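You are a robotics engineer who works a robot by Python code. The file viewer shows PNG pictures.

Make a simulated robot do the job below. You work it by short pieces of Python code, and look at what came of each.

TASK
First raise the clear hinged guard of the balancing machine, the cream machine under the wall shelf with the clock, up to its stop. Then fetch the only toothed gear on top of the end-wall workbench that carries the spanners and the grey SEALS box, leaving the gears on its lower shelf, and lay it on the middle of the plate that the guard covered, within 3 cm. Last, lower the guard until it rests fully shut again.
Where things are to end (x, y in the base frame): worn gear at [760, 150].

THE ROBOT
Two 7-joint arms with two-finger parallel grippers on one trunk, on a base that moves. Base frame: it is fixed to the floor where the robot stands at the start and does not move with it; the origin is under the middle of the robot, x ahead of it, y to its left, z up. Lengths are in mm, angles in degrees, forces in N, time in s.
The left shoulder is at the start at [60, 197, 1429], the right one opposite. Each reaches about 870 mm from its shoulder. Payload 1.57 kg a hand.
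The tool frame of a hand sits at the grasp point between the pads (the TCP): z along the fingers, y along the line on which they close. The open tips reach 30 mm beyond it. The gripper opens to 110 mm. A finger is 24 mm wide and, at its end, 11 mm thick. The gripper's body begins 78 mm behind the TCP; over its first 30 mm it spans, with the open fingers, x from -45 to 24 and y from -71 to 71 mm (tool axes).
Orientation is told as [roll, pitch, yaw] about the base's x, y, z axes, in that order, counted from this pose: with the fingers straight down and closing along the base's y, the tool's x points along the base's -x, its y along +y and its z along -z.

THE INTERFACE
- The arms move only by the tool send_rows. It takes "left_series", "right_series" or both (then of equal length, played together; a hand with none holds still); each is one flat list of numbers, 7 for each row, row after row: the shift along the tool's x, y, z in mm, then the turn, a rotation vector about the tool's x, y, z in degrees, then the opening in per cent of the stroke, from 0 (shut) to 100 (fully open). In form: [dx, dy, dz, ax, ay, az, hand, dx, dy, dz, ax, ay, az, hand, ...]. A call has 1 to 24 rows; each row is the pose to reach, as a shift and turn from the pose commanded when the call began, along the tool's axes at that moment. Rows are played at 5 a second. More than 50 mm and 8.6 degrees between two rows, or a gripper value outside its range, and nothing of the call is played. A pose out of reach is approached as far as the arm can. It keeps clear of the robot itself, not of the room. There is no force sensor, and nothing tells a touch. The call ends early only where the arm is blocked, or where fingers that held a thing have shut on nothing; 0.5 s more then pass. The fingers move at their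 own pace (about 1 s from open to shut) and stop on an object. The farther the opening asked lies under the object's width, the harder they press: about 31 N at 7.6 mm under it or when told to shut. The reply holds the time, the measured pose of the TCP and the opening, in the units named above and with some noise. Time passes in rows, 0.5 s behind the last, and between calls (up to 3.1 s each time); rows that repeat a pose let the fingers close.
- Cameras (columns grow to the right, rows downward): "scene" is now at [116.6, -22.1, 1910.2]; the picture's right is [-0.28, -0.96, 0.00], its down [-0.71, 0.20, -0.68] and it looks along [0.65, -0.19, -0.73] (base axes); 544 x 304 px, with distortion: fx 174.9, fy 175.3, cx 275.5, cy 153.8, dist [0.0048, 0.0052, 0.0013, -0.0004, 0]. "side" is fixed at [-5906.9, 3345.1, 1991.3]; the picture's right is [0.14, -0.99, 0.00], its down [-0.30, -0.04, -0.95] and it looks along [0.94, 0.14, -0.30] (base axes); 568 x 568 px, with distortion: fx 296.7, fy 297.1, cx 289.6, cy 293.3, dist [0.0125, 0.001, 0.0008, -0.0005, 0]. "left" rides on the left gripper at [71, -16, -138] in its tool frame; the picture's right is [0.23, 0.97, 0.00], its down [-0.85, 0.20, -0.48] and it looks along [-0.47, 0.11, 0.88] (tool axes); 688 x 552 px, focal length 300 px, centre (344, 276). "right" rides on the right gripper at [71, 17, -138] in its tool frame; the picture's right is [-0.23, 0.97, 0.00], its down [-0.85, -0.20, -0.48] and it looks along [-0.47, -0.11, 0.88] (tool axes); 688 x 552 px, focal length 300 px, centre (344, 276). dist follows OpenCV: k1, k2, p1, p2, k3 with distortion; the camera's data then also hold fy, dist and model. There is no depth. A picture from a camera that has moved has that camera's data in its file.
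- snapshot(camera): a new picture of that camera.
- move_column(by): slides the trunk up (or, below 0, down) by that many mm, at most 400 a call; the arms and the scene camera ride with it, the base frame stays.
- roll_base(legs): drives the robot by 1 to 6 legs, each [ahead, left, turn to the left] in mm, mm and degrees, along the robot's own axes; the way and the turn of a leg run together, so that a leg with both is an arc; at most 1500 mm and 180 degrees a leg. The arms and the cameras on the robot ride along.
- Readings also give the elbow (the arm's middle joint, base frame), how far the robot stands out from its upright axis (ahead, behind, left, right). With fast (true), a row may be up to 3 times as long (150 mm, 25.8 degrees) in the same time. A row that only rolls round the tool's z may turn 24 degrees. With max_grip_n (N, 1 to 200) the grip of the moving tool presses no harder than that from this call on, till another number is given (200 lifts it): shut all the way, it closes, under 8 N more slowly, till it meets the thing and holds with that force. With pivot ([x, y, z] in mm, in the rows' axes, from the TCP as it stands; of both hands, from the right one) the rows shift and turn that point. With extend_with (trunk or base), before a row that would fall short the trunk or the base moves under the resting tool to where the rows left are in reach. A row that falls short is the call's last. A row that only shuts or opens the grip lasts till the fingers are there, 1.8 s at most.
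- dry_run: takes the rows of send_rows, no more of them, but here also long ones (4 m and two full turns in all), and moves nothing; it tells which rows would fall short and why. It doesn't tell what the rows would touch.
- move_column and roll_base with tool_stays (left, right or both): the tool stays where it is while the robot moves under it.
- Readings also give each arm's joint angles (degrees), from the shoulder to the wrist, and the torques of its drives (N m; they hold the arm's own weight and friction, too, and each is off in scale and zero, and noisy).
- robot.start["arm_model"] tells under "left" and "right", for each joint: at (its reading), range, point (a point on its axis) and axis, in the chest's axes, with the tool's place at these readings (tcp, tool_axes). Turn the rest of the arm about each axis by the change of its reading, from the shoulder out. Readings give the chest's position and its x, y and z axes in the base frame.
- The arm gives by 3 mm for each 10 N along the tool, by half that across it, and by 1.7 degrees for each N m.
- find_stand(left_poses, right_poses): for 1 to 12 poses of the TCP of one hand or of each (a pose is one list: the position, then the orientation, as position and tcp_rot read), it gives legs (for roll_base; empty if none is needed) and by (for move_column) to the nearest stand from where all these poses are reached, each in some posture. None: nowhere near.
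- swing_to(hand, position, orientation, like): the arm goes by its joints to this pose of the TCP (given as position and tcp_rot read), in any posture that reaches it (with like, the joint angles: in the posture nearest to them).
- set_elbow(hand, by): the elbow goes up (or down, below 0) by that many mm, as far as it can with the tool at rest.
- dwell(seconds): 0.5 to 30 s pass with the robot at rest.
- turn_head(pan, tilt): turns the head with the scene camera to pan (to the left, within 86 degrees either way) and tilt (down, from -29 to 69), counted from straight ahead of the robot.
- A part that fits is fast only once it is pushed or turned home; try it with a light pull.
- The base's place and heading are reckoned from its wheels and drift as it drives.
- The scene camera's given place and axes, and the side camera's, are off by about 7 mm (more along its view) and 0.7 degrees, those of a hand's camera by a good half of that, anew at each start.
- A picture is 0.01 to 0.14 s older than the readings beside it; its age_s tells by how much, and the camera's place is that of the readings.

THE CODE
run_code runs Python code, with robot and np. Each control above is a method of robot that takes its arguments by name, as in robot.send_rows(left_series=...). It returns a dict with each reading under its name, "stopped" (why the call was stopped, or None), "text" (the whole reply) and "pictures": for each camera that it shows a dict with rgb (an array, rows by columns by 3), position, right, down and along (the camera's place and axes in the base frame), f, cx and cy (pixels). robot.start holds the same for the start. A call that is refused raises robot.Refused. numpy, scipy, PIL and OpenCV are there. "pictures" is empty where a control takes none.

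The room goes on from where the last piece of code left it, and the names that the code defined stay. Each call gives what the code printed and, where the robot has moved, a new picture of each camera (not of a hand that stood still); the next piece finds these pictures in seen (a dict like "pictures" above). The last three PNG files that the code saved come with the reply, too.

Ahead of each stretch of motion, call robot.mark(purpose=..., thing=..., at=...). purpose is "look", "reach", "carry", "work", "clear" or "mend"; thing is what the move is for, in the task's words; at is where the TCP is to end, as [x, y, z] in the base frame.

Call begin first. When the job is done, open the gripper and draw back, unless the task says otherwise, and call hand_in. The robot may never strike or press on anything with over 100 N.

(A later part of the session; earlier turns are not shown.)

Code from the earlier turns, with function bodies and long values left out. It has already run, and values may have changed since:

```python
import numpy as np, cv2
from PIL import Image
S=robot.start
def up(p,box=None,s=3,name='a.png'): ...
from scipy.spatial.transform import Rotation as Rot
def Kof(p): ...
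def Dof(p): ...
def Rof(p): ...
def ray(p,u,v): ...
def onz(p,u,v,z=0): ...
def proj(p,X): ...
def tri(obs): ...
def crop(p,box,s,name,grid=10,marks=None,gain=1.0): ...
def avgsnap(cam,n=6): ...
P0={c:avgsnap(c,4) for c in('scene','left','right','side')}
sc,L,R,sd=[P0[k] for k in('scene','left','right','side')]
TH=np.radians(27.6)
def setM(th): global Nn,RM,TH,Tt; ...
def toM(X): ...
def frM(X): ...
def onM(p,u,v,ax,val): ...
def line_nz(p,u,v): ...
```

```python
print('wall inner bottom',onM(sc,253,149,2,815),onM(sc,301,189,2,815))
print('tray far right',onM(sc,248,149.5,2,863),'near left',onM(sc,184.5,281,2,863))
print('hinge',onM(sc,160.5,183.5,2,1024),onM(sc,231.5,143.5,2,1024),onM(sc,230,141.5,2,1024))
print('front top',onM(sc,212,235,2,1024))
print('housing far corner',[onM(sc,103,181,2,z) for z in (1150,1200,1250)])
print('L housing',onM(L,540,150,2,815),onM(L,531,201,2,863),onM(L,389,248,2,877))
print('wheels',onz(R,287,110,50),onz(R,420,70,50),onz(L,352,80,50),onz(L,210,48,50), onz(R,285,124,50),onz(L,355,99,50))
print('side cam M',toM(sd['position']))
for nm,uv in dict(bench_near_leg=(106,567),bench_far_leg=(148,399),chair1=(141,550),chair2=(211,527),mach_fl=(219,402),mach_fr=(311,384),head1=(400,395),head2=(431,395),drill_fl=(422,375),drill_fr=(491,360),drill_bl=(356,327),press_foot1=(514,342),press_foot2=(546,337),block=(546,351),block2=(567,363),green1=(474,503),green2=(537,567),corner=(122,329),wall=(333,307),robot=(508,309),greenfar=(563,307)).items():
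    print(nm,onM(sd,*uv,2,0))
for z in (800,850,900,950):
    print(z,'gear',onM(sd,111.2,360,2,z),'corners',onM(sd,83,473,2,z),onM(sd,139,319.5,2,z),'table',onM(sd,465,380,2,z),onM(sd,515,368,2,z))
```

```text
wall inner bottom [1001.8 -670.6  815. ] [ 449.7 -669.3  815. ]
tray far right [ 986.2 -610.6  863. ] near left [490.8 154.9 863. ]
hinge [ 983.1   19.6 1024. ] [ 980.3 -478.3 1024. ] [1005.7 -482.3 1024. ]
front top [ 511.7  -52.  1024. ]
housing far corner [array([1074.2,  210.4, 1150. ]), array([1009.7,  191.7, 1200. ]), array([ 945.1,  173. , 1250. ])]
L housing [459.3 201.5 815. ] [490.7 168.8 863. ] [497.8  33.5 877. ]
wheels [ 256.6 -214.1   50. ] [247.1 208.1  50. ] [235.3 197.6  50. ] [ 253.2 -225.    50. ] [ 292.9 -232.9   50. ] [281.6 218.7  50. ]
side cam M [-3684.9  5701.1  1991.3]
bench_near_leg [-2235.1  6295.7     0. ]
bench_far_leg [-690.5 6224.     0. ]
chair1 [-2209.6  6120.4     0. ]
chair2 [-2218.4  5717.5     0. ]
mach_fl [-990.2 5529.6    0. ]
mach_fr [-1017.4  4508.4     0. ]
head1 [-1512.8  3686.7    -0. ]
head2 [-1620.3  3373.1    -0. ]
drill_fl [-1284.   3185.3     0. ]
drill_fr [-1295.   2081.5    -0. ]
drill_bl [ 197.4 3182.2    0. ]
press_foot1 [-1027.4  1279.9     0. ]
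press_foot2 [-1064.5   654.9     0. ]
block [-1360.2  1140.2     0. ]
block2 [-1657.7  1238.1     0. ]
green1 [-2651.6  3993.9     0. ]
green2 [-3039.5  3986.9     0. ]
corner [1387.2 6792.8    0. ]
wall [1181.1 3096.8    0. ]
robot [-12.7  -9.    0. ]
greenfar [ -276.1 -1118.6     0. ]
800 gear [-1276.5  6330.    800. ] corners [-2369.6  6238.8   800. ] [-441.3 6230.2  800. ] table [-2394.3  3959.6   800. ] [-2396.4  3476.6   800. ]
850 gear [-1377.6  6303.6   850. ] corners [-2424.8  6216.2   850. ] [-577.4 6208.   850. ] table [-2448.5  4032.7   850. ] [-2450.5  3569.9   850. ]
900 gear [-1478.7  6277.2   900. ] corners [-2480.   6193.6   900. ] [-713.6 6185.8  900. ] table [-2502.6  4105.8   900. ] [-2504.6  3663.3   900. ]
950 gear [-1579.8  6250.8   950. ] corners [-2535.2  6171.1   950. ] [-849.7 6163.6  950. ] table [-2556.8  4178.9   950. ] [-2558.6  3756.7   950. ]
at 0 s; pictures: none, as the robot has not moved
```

```python
print('panel',onM(sc,249,90,1,-670),onM(sc,299,15,0,1005))
R0=np.diag([-1.,1,-1])
def rpy2R(r): return Rot.from_euler('xyz',r,degrees=True).as_matrix()@R0
def R2rpy(Rm): return Rot.from_matrix(Rm@R0.T).as_euler('xyz',degrees=True)
ST=dict(S)
def upd(r):
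    for k,v in r.items():
        if k!='pictures': ST[k]=v
    return r
def pose(h): return np.array(ST[h+'_position'],float),rpy2R(ST[h+'_tcp_rot'])
def Rz(a): return Rot.from_euler('z',a,degrees=True).as_matrix()
def rows_from(p0,Rm0,targets):
    out=[]
    for p,Rm,g in targets:
        out+=list(Rm0.T@(p-p0))+list(Rot.from_matrix(Rm0.T@Rm).as_rotvec(degrees=True))+[g]
    return [float(x) for x in out]
def prof(n):
    s=np.arange(1,n+1)/n
    return s if n<4 else 0.5*s+0.5*(3*s**2-2*s**3)
def nrows(p0,Ra,p1,Rb,step=40,ang=7.5):
    a=np.degrees(Rot.from_matrix(Ra.T@Rb).magnitude())
    return int(max(1,np.ceil(1.25*np.linalg.norm(p1-p0)/step),np.ceil(1.25*a/ang)))
def seg(p0,Ra,p1,Rb,g0,g1=None,n=None,step=40,ang=7.5):
    g1=g0 if g1 is None else g1
    n=n or nrows(p0,Ra,p1,Rb,step,ang)
    rv=Rot.from_matrix(Ra.T@Rb).as_rotvec()
    return [(p0+(p1-p0)*s,Ra@Rot.from_rotvec(rv*s).as_matrix(),g0+(g1-g0)*s) for s in prof(n)]
def show(h=None):
    for k in ST:
        if k in('pictures','text','arm_model','chest axes'): continue
        if h and (k.startswith('left') or k.startswith('right')) and not k.startswith(h): continue
        print(k,ST[k],end=' | ')
    print()
def tiltR(a,sx=1):  # in a frame with x forward: fingers forward, a deg below level, closing in the vertical plane
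    a=np.radians(a);z=np.array([np.cos(a),0,-np.sin(a)]);x=np.array([0,sx,0.]);return np.array([x,np.cross(z,x),z]).T
AM=S['arm_model']
def fk(h,q):
    m=AM[h];Rm=np.eye(3);t=np.zeros(3);pts=[]
    for i in range(7):
        a=np.array(m['axis'][i]);a=a/np.linalg.norm(a);p=np.array(m['point'][i])
        pts.append(Rm@p+t)
        Ri=Rot.from_rotvec(a*np.radians(q[i]-m['at'][i])).as_matrix()
        t=Rm@(p-Ri@p)+t;Rm=Rm@Ri
    return Rm@np.array(m['tcp'])+t,Rm@np.array(m['tool_axes']).T,np.array(pts)
pl,Rl=pose('left');pr,Rr=pose('right')
for tl in ([280,215,1010],[260,220,1000],[240,225,1000]):
    print(tl,robot.dry_run(left_series=rows_from(pl,Rl,seg(pl,Rl,np.array(tl,float),Rl,100)))['text'])
for sx in (1,-1):
  for a in (25,35,45):
    tgt=np.array([395,-222,958.])-130*tiltR(a)[:,2]
    print(sx,a,tgt,robot.dry_run(right_series=rows_from(pr,Rr,seg(pr,Rr,tgt,tiltR(a,sx),100)))['text'])
```

```text
panel [ 957.7 -670.  1376.2] [ 1005.  -1150.6  1690.1]
[280, 215, 1010] every row is in reach
[260, 220, 1000] every row is in reach
[240, 225, 1000] every row is in reach
1 25 [ 277.2 -222.  1012.9] every row is in reach
1 35 [ 288.5 -222.  1032.6] right hand would fall short: row 11, 12, 13, 14, 15, 16, 17, 18 (row 11: the arm would meet the robot's body; short by 8.0 mm and 4.0 degrees; another posture of the arm reaches the last pose; with extend_with the robot looks for a place from which the rows are in reach)
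1 45 [ 303.1 -222.  1049.9] right hand would fall short: row 11, 12, 13, 14, 15, 16, 17 (row 11: joint 4 at its end (1 is at the shoulder); short by 13.0 mm and 7.0 degrees; the last pose is in reach with the trunk moved by 50.0 mm; with extend_with the robot looks for a place from which the rows are in reach)
-1 25 [ 277.2 -222.  1012.9] right hand would fall short: row 11, 12, 13, 14, 15, 16, 17, 18 (row 11: the arm would meet the robot's body; short by 11.0 mm and 6.0 degrees; another posture of the arm reaches the last pose; with extend_with the robot looks for a place from which the rows are in reach)
-1 35 [ 288.5 -222.  1032.6] right hand would fall short: row 11, 12, 13, 14, 15, 16, 17, 18 (row 11: the arm would meet the robot's body; short by 7.0 mm and 4.0 degrees; another posture of the arm reaches the last pose; with extend_with the robot looks for a place from which the rows are in reach)
-1 45 [ 303.1 -222.  1049.9] right hand would fall short: row 12, 13, 14, 15, 16, 17 (row 12: joint 4 at its end (1 is at the shoulder); short by 14.0 mm and 7.0 degrees; the last pose is in reach with the trunk moved by 50.0 mm; with extend_with the robot looks for a place from which the rows are in reach)
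at 0 s; pictures: scene, side
```

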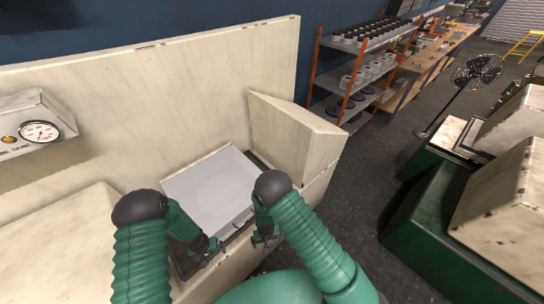

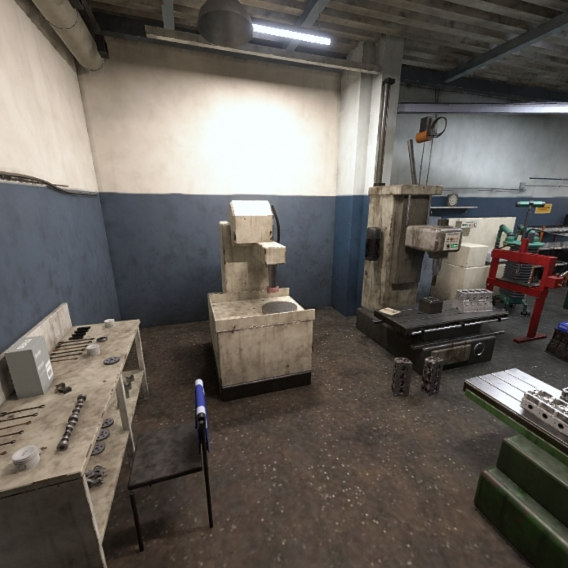

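```python
robot.mark(purpose='reach',thing='handle of the clear hinged guard',at=[float(x) for x in frM([455,-222,960])])
r=upd(robot.move_column(by=60));show()
pl,Rl=pose('left');pr,Rr=pose('right')
for sx in (1,-1):
  for a in (25,30,35):
    tgt=np.array([395,-225,958.])-110*tiltR(a)[:,2]
    print(sx,a,tgt,robot.dry_run(right_series=rows_from(pr,Rr,seg(pr,Rr,tgt,tiltR(a,sx),100)))['text'])
P1={c:avgsnap(c,3) for c in('scene','left','right')}
crop(P1['left'],(0,200,440,480),3,'a.png',grid=20)
crop(P1['right'],(400,200,688,480),4,'b.png',grid=20)
```

```text
stopped None | t 1.3 | left_position [399.2, 211.8, 1058.1] | left_tcp_rot [-0.1, 0.0, 0.1] | left_opening 109.8 | left_joint angles [2.4, 60.5, 0.0, 117.2, 0.5, 2.3, -2.9] | left_joint torques [0.31, -14.56, -0.1, -0.9, -0.01, 0.11, 0.0] | left_elbow [349.2, 209.0, 1612.0] | right_position [377.9, -55.9, 1057.6] | right_tcp_rot [-0.1, 0.1, 0.0] | right_opening 110.1 | right_joint angles [-24.5, 60.8, -0.4, 115.4, 4.8, 3.8, 19.6] | right_joint torques [-0.5, -14.31, -0.12, -0.08, 0.01, 0.2, 0.15] | right_elbow [322.4, -77.6, 1610.1] | trunk travel left (down, up) [-984.0, 6.0] | robot x, y, heading [2.2, -1.4, -0.1] | stands out [444.0, 322.0, 296.0, 302.0] | chest position [4.7, 1.6, 1488.2] | head pan, tilt [-16.0, 47.1] | 
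1 25 [ 295.3 -225.  1004.5] every row is in reach
1 30 [ 299.7 -225.  1013. ] every row is in reach
1 35 [ 304.9 -225.  1021.1] every row is in reach
-1 25 [ 295.3 -225.  1004.5] right hand would fall short: row 11, 12, 13, 14, 15, 16, 17, 18 (row 11: the arm would meet the robot's body; short by 5.0 mm and 3.0 degrees; another posture of the arm reaches the last pose; with extend_with the robot looks for a place from which the rows are in reach)
-1 30 [ 299.7 -225.  1013. ] right hand would fall short: row 12, 13, 14, 15, 16, 17, 18 (row 12: the arm would meet the robot's body; short by 7.0 mm and 4.0 degrees; another posture of the arm reaches the last pose; with extend_with the robot looks for a place from which the rows are in reach)
-1 35 [ 304.9 -225.  1021.1] every row is in reach
at 1 s; pictures: scene, right, left, side, a.png, b.png
```

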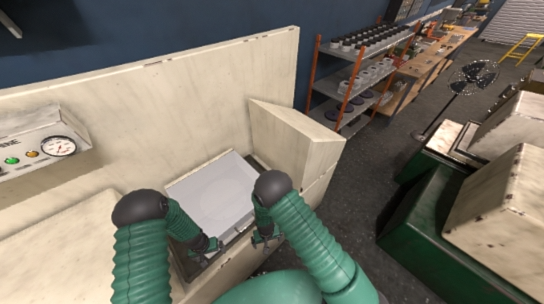

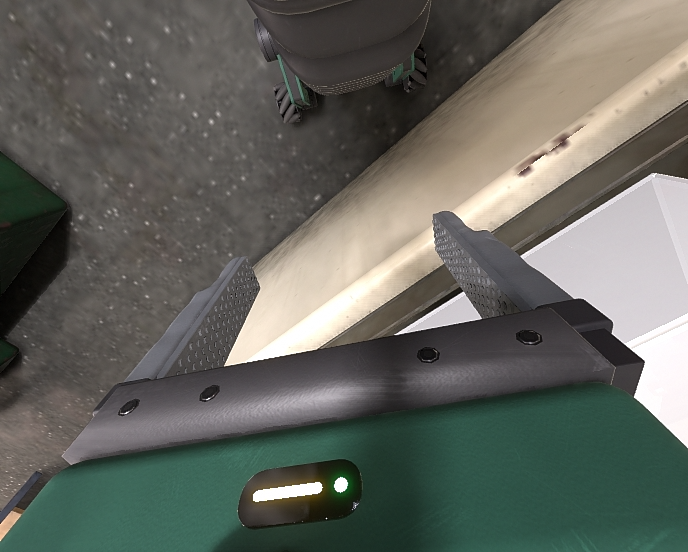

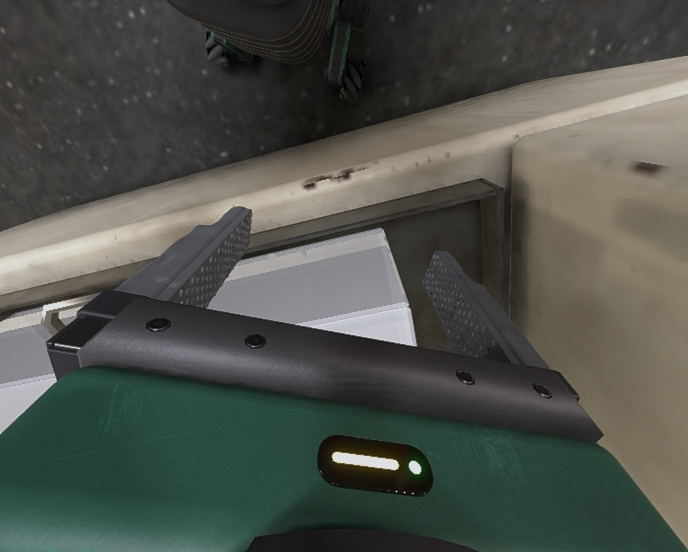

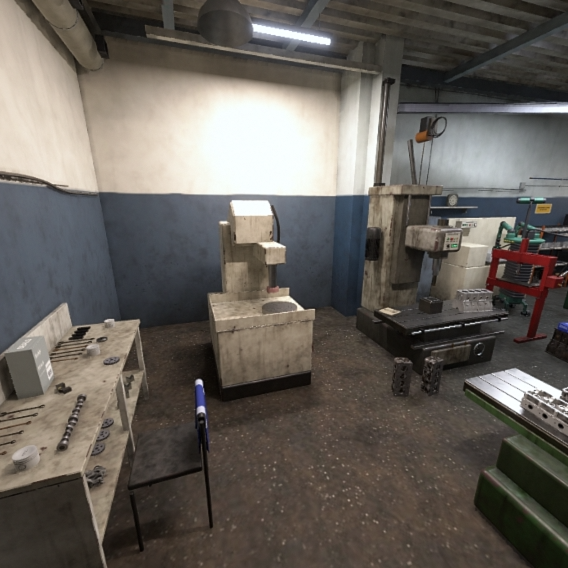

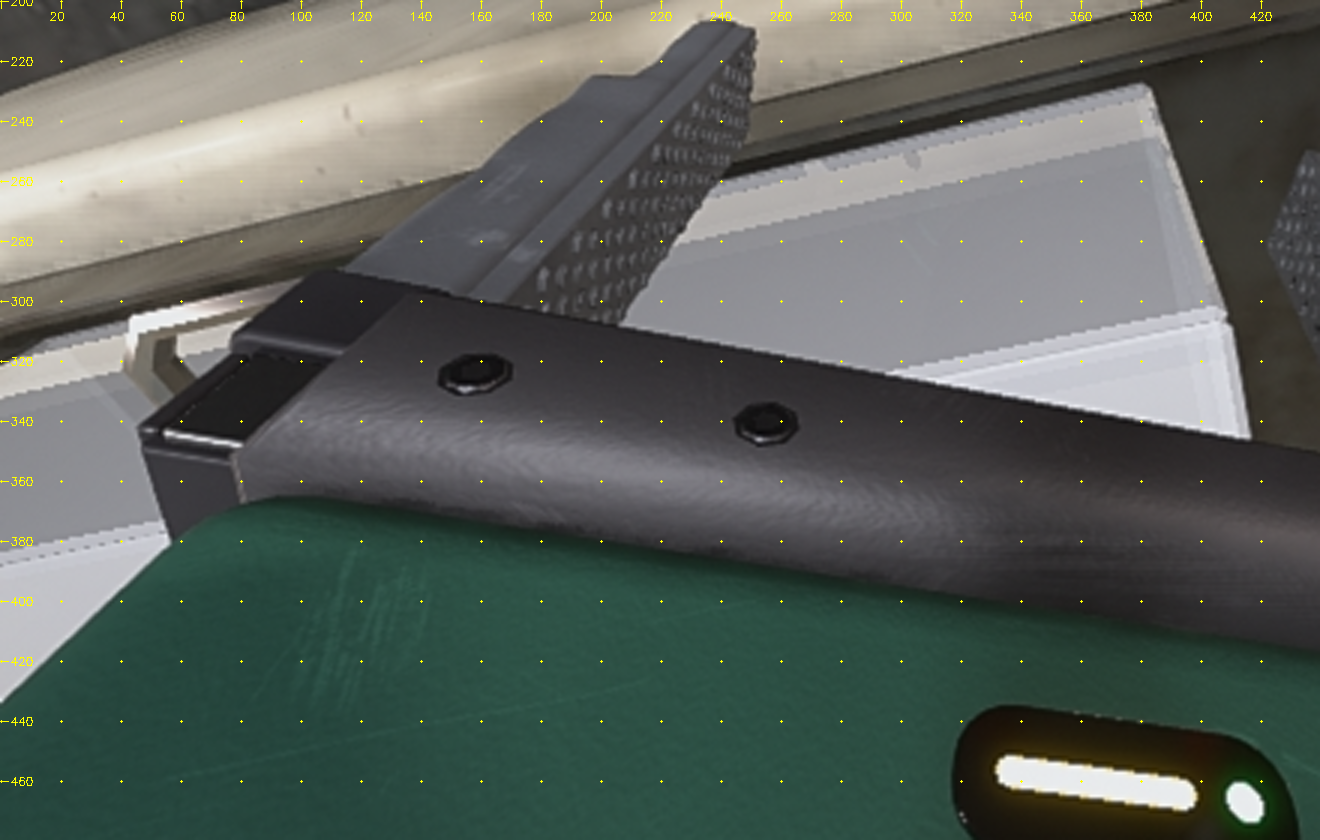

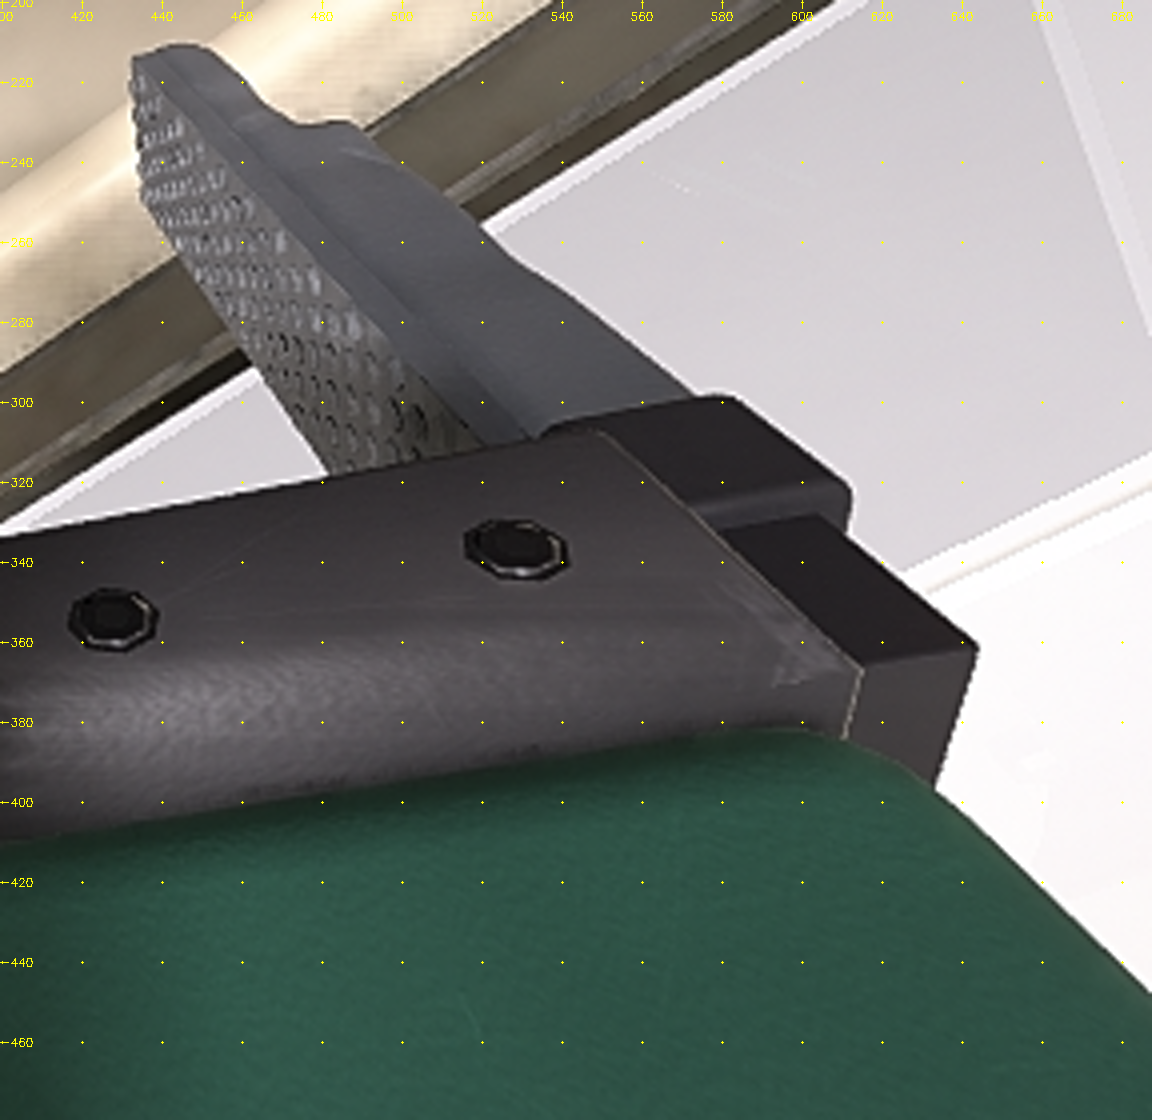

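```python
L1,R1,sc1=P1['left'],P1['right'],P1['scene']
X,e=tri([(L,389,248),(L1,383,228.5),(R1,654,173)]);print('guard FL bottom',toM(X),e)
print('FL top',onM(L1,408,303,0,toM(X)[0]),'R top edge',onM(R1,687,314,0,toM(X)[0]))
print(line_nz(L1,60,305),line_nz(L,20,345))
pl,Rl=pose('left');pr,Rr=pose('right')
tgt=np.array([395,-225,958.])-110*tiltR(30)[:,2]
sr=seg(pr,Rr,tgt,tiltR(30,1),100,45)
sl=seg(pl,Rl,np.array([255,205,1060.]),Rl,100,n=len(sr))
kw=dict(left_series=rows_from(pl,Rl,sl),right_series=rows_from(pr,Rr,sr))
d=robot.dry_run(**kw)['text'];print(d)
if d.startswith('every'):
    upd(robot.send_rows(**kw));show()
```

```text
guard FL bottom [504.1  33.5 867.4] [1.8, 0.6, 2.2]
FL top [ 504.1   34.1 1021.4] R top edge [ 504.1  -75.5 1023.5]
(array([ 379.8, 1197.2]), np.float64(0.3690038520388611)) (array([ 379. , 1137.7]), np.float64(0.5050766722844369))
every row is in reach
stopped None | t 6.1 | left_position [252.0, 206.1, 1062.0] | left_tcp_rot [0.0, 0.0, 0.1] | left_opening 109.8 | left_joint angles [2.8, 62.8, 0.1, 142.8, 0.2, -25.5, -2.9] | left_joint torques [-0.14, -10.84, -0.19, 1.88, -0.01, 0.05, 0.0] | left_elbow [353.7, 208.7, 1599.2] | right_position [299.4, -225.8, 1014.9] | right_tcp_rot [60.3, 0.1, -90.0] | right_opening 51.3 | right_joint angles [46.4, 112.3, 0.0, 123.6, -40.2, -102.6, 52.3] | right_joint torques [-0.28, -7.69, 0.67, 5.63, -0.69, -0.92, -0.06] | right_elbow [249.2, -396.3, 1338.4] | trunk travel left (down, up) [-984.0, 6.0] | robot x, y, heading [2.3, -1.4, -0.1] | stands out [420.0, 322.0, 296.0, 474.0] | chest position [1.7, -0.9, 1488.6] | head pan, tilt [-16.0, 47.1] | left joints allow a turn about the tool's z of [100.0, -310.0] | right joints allow a turn about the tool's z of [160.0, -250.0] |
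at 6 s; pictures: scene, right, left, side
```

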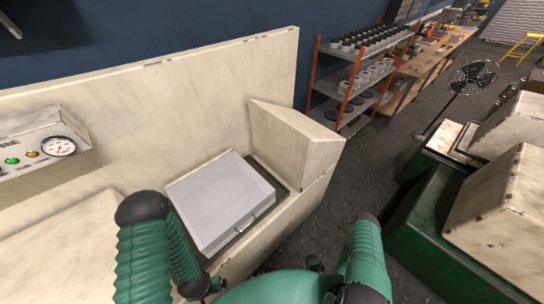

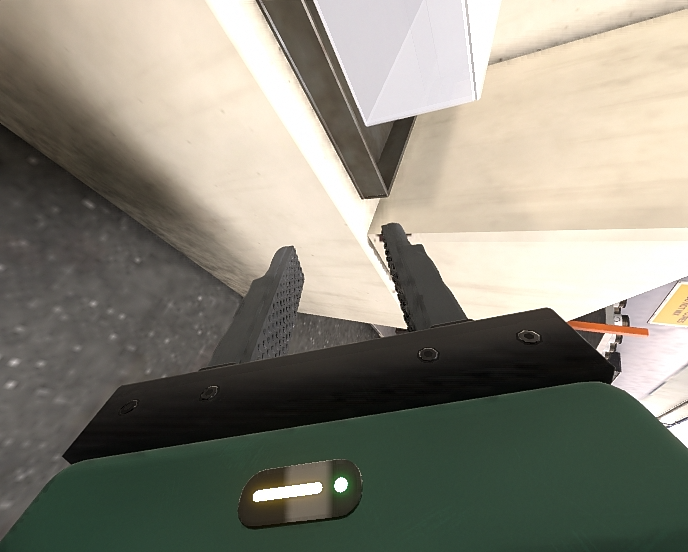

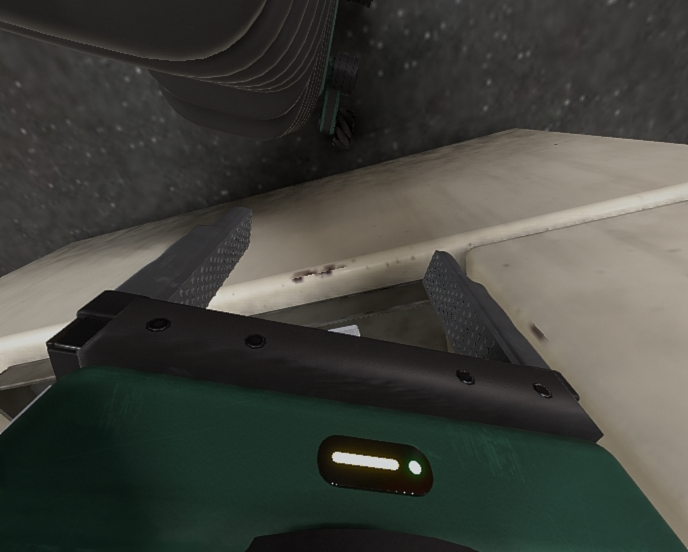

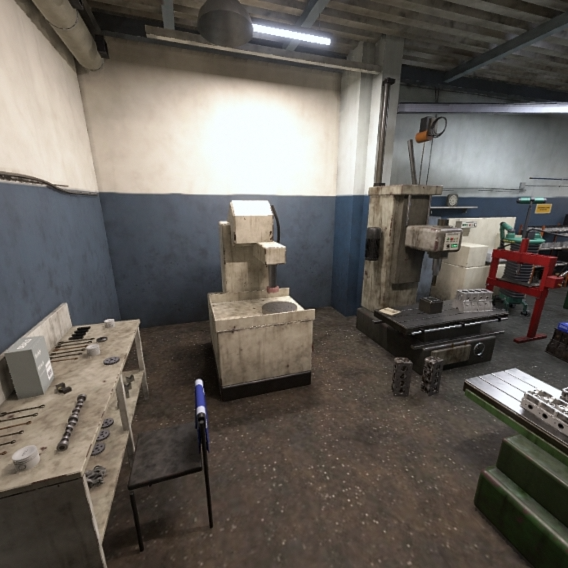

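```python
P2={c:avgsnap(c,4) for c in('scene','left','right')}
upd(robot.roll_base(legs=[[67,17,27.7]]));show()
P3={c:avgsnap(c,4) for c in('scene','left','right')}
crop(P2['scene'],(150,130,310,280),7,'a.png')
```

```text
stopped None | t 8.4 | left_position [188.0, 333.6, 1061.5] | left_tcp_rot [0.1, 0.2, 28.0] | left_opening 109.8 | left_joint angles [2.7, 62.7, 0.2, 142.8, 0.3, -25.4, -2.8] | left_joint torques [0.01, -10.75, 0.07, 2.12, 0.03, -0.02, 0.04] | left_elbow [274.6, 384.6, 1601.2] | right_position [430.3, -23.4, 1014.7] | right_tcp_rot [60.0, 0.2, -61.9] | right_opening 51.3 | right_joint angles [46.3, 112.1, 0.0, 123.8, -40.1, -102.5, 52.2] | right_joint torques [-0.1, -7.68, 0.68, 5.53, -0.61, -0.8, 0.01] | right_elbow [469.3, -200.4, 1341.2] | trunk travel left (down, up) [-985.0, 5.0] | robot x, y, heading [62.4, 33.4, 28.2] | stands out [420.0, 332.0, 304.0, 475.0] | chest position [65.9, 32.9, 1489.8] | head pan, tilt [-16.0, 47.1] | left joints allow a turn about the tool's z of [100.0, -310.0] | right joints allow a turn about the tool's z of [160.0, -250.0] |
at 8 s; pictures: scene, right, left, side, a.png
```

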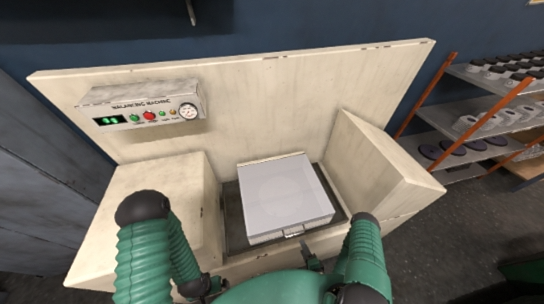

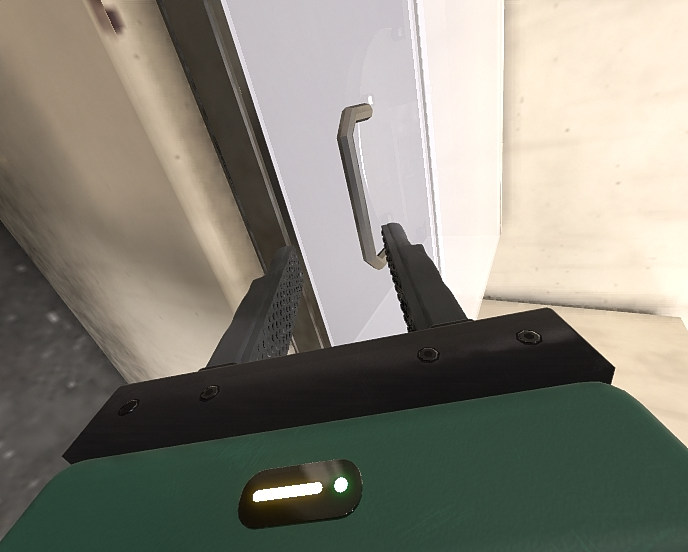

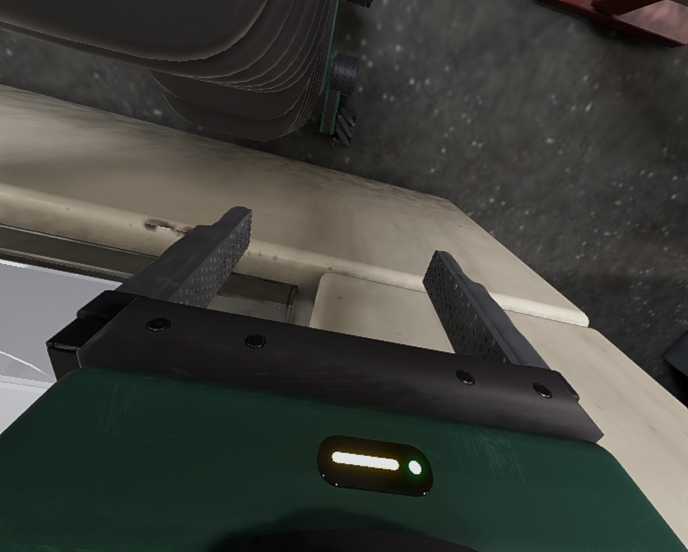

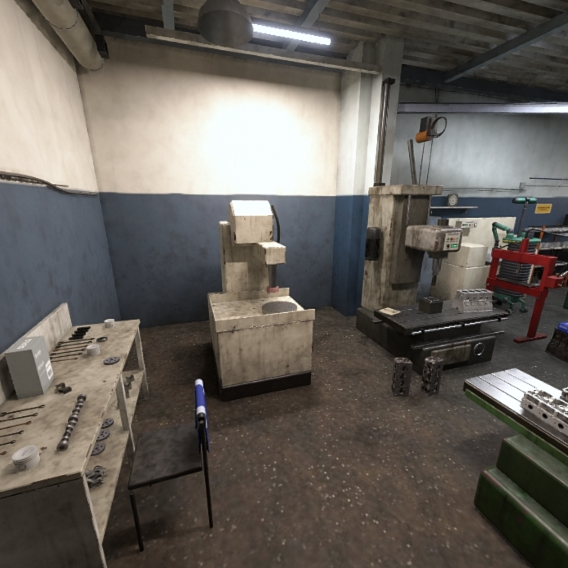

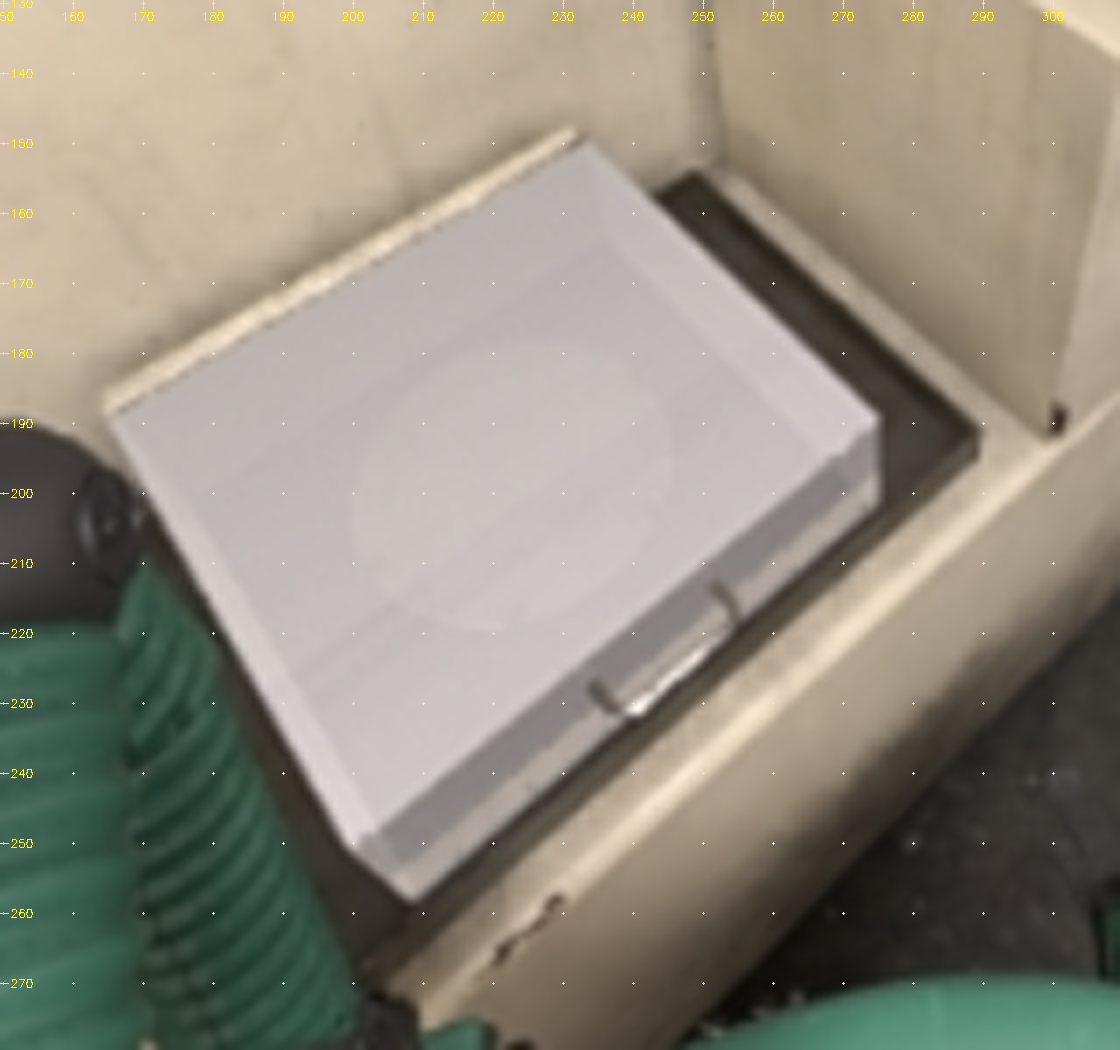

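```python
crop(P3['scene'],(215,135,360,265),8,'a.png')
crop(P3['right'],(310,80,430,290),6,'b.png')
im=P3['right']['rgb'].astype(float);im=np.clip((im-200)*4.5,0,255).astype(np.uint8)
crop(im,(400,0,560,330),4,'c.png',grid=20)
```

```text
at 8 s; pictures: a.png, b.png, c.png
```

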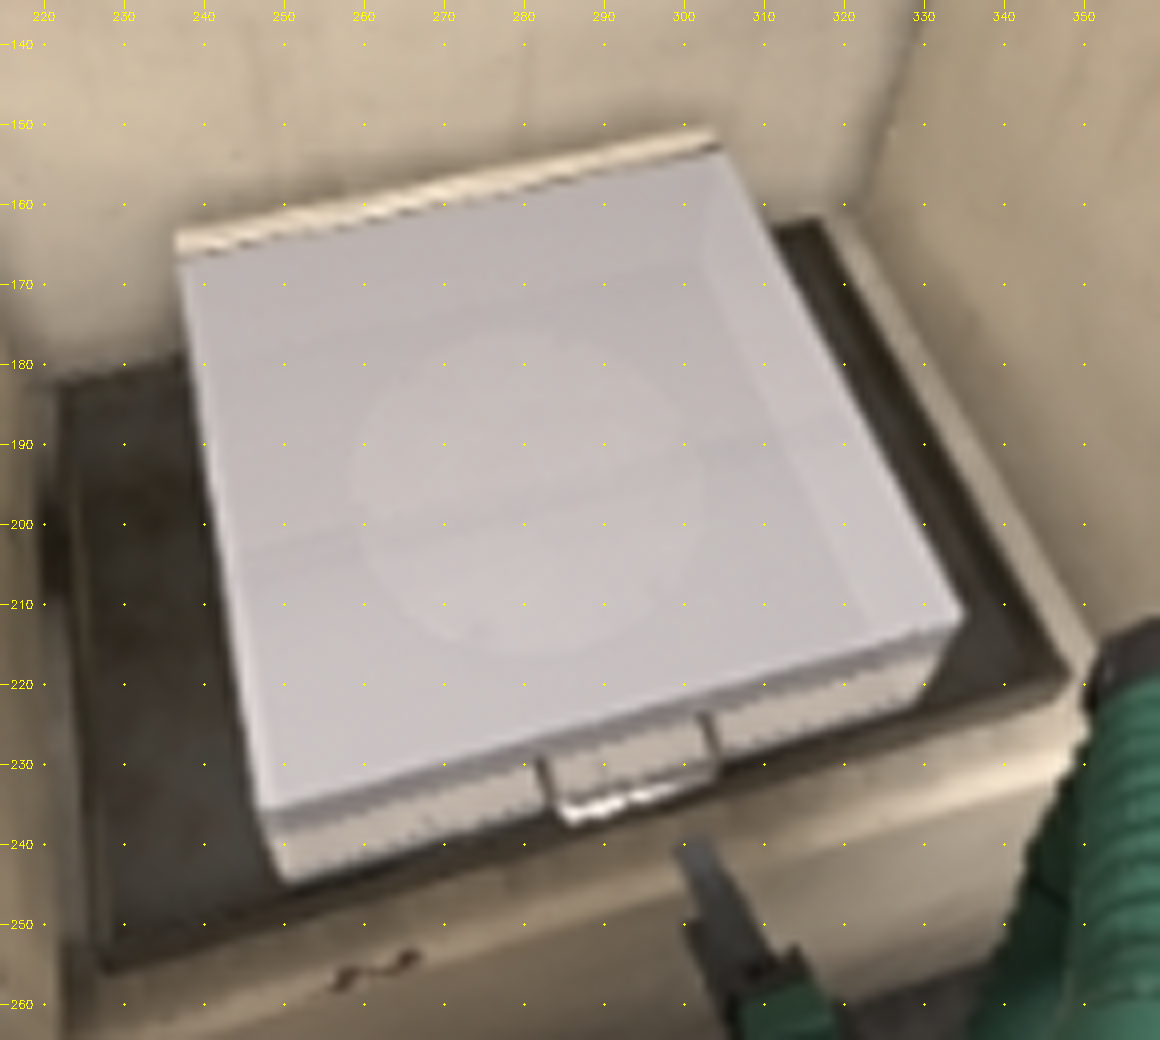

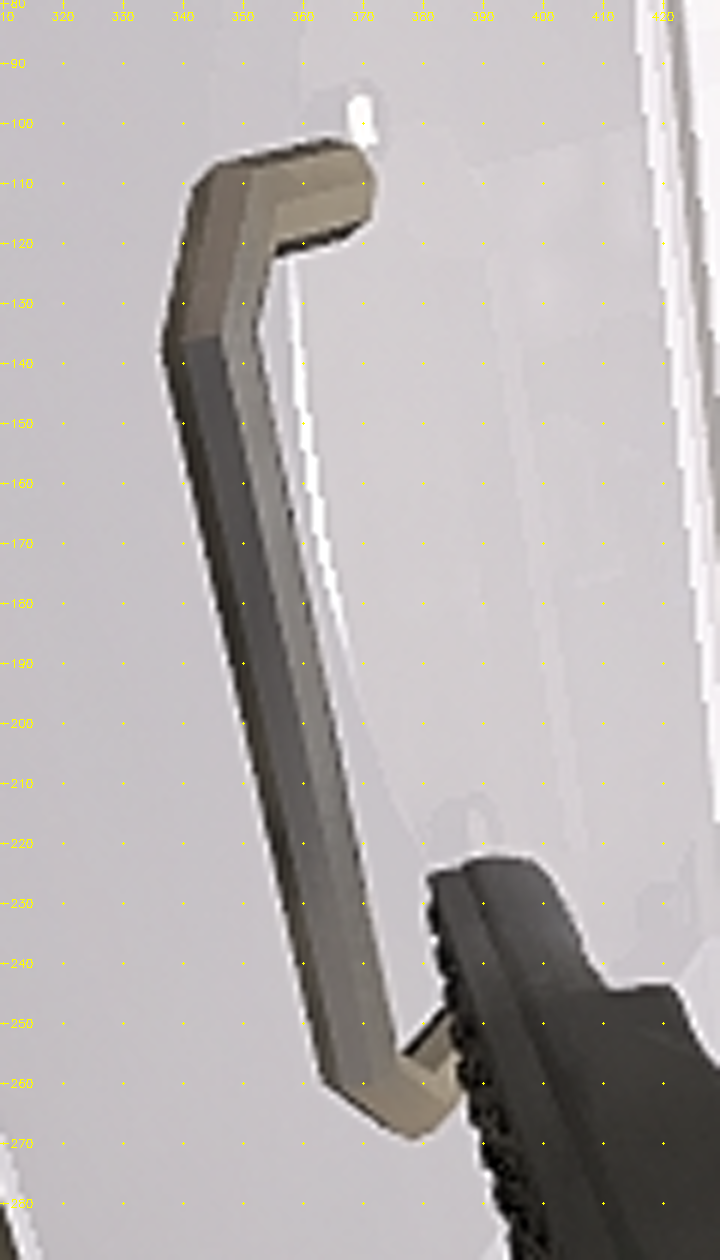

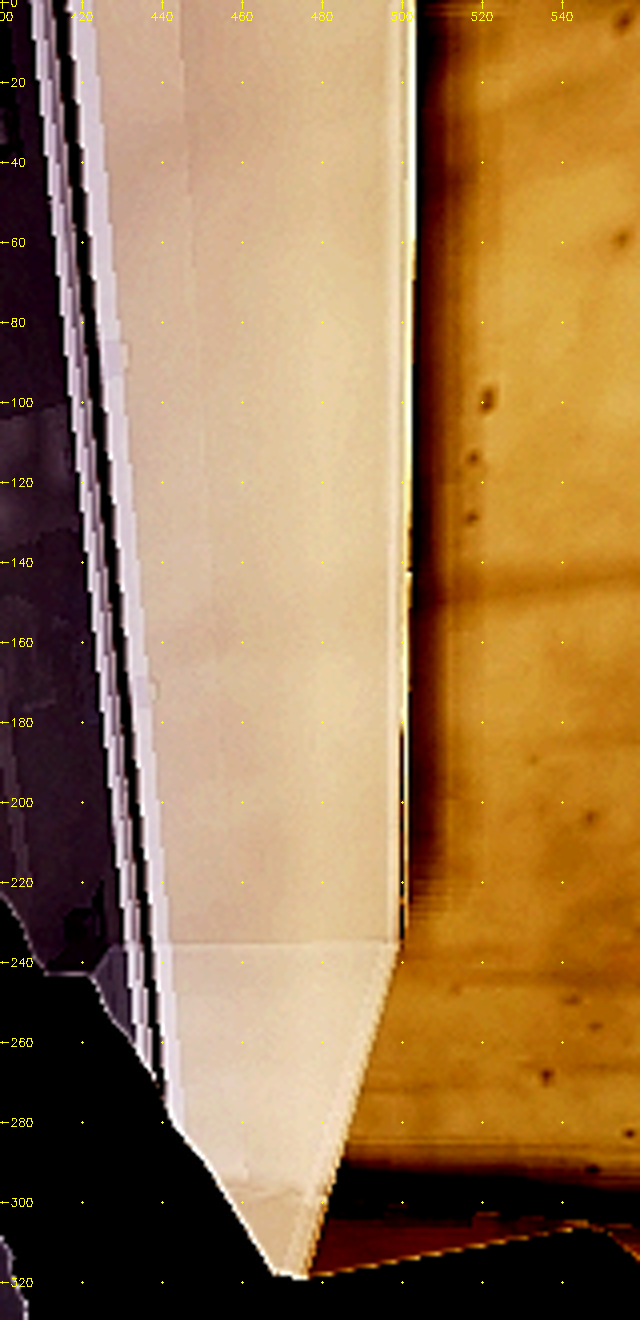

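```python
from scipy.optimize import least_squares
def corr(p,c,b=None):
    q=dict(p);Rc=Rof(p);u,_,vt=np.linalg.svd(Rc);Rc=u@vt
    pos=np.array(p['position'])+Rc.T@c[:3];Rc=Rot.from_rotvec(np.radians(c[3:])).as_matrix()@Rc
    if b is not None:
        Rb=Rz(b[2]);pos=Rb@pos+np.array([b[0],b[1],0]);Rc=Rc@Rb.T
    q['position']=pos;q['right'],q['down'],q['along']=Rc;return q
PP=[P0,P1,P2,P3]
obs=[(2,'scene',dict(BLt=(165.5,190),BRt=(233.3,149.3),FRt=(275.3,189.2),FRb=(275.3,201),FLt=(199.5,250.3),FLb=(208.6,258.5),pL=(234.4,227.3),pR=(251.5,213),s1=(229.2,258.5),s2=(221.5,266))),
(3,'scene',dict(BLt=(236.8,167.7),BRt=(304.8,153),FRt=(335.2,211.3),FRb=(329,222),FLt=(246.5,236),FLb=(250,245.2),pL=(282,229.5),pR=(302.4,224),s1=(265.5,254.2),s2=(257.6,256.8),bL=(286,236.5))),
(0,'scene',dict(BLt=(160.3,184),BRt=(231.7,143.2),s1=(226.7,256),s2=(219,263.5))),
(3,'right',dict(BRt=(499.5,235),pL=(365,111),bL=(344.5,137),bR=(370,256),s1=(115,22))),
(2,'right',dict(FRb=(365,126),FRt=(478,100))),
(0,'left',dict(FLb=(389,248),s1=(303,197),s2=(348,183))),
(0,'right',dict(s1=(552,181),s2=(600,145))),
(1,'left',dict(FLb=(383,228.5),FLt=(409,306))),(1,'right',dict(FLb=(654,173))),(2,'left',dict(FLb=(357,325)))]
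def model(x):
    th,nf,nb,tl,tr,zt,zb,nh,zh,hp,hb=x[:11];tc=(tl+tr)/2
    d=dict(BLt=(nb,tl,zt),BRt=(nb,tr,zt),FLt=(nf,tl,zt),FRt=(nf,tr,zt),FLb=(nf,tl,zb),FRb=(nf,tr,zb),pL=(nf,tc+hp,zh),pR=(nf,tc-hp,zh),bL=(nh,tc+hb,zh),bR=(nh,tc-hb,zh),s1=x[11:14],s2=x[14:17])
    return {k:Rz(th)@np.array(v) for k,v in d.items()}
ci=dict(scene=17,left=23,right=29)
def res(x,pr=False):
    m=model(x);out=[]
    for i,c,d in obs:
        q=corr(PP[i][c],x[ci[c]:ci[c]+6],x[35:38] if i<3 else None)
        for k,uv in d.items():
            e=proj(q,m[k])[0]-uv
            if pr: print(i,c,k,e,end=';')
            out+=list(e/(0.4 if c=='scene' else 1.5))
    for c in ci:
        s=1 if c=='scene' else .55
        out+=list(x[ci[c]:ci[c]+6]/(s*np.array([4,4,7,.45,.45,.45])))
    out+=list(x[35:38]/[3,3,.5]);return out
x0=np.r_[27.6,504,975,33,-475,1022,867,463,970,60,45,450,-46,800,450,6,800,np.zeros(21)]
sol=least_squares(res,x0,loss='soft_l1');res(sol.x,True);print()
cov=np.linalg.inv(sol.jac.T@sol.jac)
with np.printoptions(precision=2): print(sol.x[:17],np.sqrt(np.diag(cov))[:11],sol.x[17:])
XB=sol.x.copy();CC={c:XB[ci[c]:ci[c]+6] for c in ci}
```

```text
2 scene BLt [-0.7 -0.4];2 scene BRt [0.2 0.2];2 scene FRt [-0.2 -0.1];2 scene FRb [-0.1  0.4];2 scene FLt [0.  0.4];2 scene FLb [ 0.2 -0.1];2 scene pL [-0.1 -0.2];2 scene pR [ 0.  -0.2];2 scene s1 [-0.3 -0.1];2 scene s2 [-0.1 -0.2];3 scene BLt [-0.3 -0.5];3 scene BRt [0.1 0.1];3 scene FRt [-0.1  0.1];3 scene FRb [-0.3  0.4];3 scene FLt [0.3 0. ];3 scene FLb [ 0.1 -0.1];3 scene pL [-0. -0.];3 scene pR [ 0.1 -0.3];3 scene s1 [0.5 0.1];3 scene s2 [-0.1  0.5];3 scene bL [ 0.3 -0.2];0 scene BLt [-0.2  0.2];0 scene BRt [0.5 0.5];0 scene s1 [ 0.4 -0.1];0 scene s2 [0.1 0.1];3 right BRt [0.2 0.2];3 right pL [0.1 0.4];3 right bL [-0.3 -0.5];3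 right bR [-0.7 -0. ];3 right s1 [ 0.5 -0.6];2 right FRb [1.8 0.4];2 right FRt [-0.   0.3];0 left FLb [0.  0.5];0 left s1 [ 1.3 -0.3];0 left s2 [-0.1  0.4];0 right s1 [-0.6 -0.5];0 right s2 [0.  0.6];1 left FLb [-0.4 -0.9];1 left FLt [0.  0.1];1 right FLb [ 0.1 -0.6];2 left FLb [-0.2  0.2];
[  27.38  503.87  961.17   39.88 -457.33 1026.82  867.07  464.25  976.41
   60.01   47.9   450.73  -38.83  794.39  447.86   12.92  796.48] [0.3  2.59 5.96 2.96 4.63 3.04 4.07 2.9  2.98 1.   1.02] [ 3.42  0.56  0.2   0.58  0.18  0.19  0.75  0.61  0.53  0.03 -0.05 -0.04
  0.09 -3.41  0.63 -0.03 -0.07 -0.19  0.17  0.18  0.37]
at 8 s; pictures: none, as the robot has not moved
```

```python
setM(np.radians(27.4))
HG=np.array([964.,-209,1025]);H0=np.array([464.2,-209,976.4])
def rotg(a): return Rot.from_rotvec([0,np.radians(a),0]).as_matrix()   # in machine frame; opens the guard
def bar(a): return HG+rotg(a)@(H0-HG)
def tl_of(a): return 22+a*(42-22)/85
def gpose(a,d=8,tilt=None):
    Rm=tiltR(tl_of(a) if tilt is None else tilt);return frM(bar(a)-d*Rm[:,2]),RM.T@Rm
print(bar(45),bar(90))
pr,Rr=pose('right')
print(robot.dry_run(right_series=rows_from(pr,Rr,[(*gpose(a),30) for a in range(0,96,5)]))['text'])
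p1,R1_=gpose(0)
robot.mark(purpose='reach',thing='handle of the clear hinged guard',at=[float(x) for x in p1])
sg=seg(pr,Rr,p1,R1_,45,30,n=7)
print(robot.dry_run(right_series=rows_from(pr,Rr,sg))['text'])
upd(robot.send_rows(right_series=rows_from(pr,Rr,sg)));show('right');print(toM(ST['right_position']),toM(p1))
CMD=(p1,R1_)
p=corr(avgsnap('right',3),CC['right'])
crop(p,(240,20,480,360),3,'a.png',grid=20,marks=proj(p,[frM(H0+[0,48,0]),frM(H0),frM(H0-[0,48,0]),frM(H0+[40,60,0])]))
```

```text
[ 576.2 -209.  1344. ] [ 915.4 -209.  1524.8]
right hand would fall short: row 6, 7, 8, 9, 10, 11, 12, 13, 14, 15, 16, 17, 19, 20 (row 6: the arm would meet the robot's body; short by 46.0 mm and 1.0 degrees; no clear posture reaches the last pose from here; it does with the base 200.0 mm ahead and 0.0 to the left; with extend_with the robot looks for a place from which the rows are in reach)
every row is in reach
stopped None | t 10.2 | right_position [501.7, 23.2, 978.7] | right_tcp_rot [67.9, 0.2, -62.6] | right_opening 34.4 | right_joint angles [43.7, 116.5, 9.2, 106.1, -38.5, -94.9, 55.2] | right_joint torques [0.08, -8.57, 0.73, 3.48, -0.67, -0.84, 0.06] | right_elbow [461.0, -178.4, 1318.4] | trunk travel left (down, up) [-985.0, 5.0] | robot x, y, heading [62.4, 33.4, 28.2] | stands out [422.0, 332.0, 304.0, 454.0] | chest position [65.6, 33.0, 1489.8] | head pan, tilt [-16.0, 47.1] | right joints allow a turn about the tool's z of [140.0, -50.0] | 
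[ 456.1 -210.3  978.7] [ 456.8 -209.   979.4]
at 10 s; pictures: scene, right, side, a.png
```

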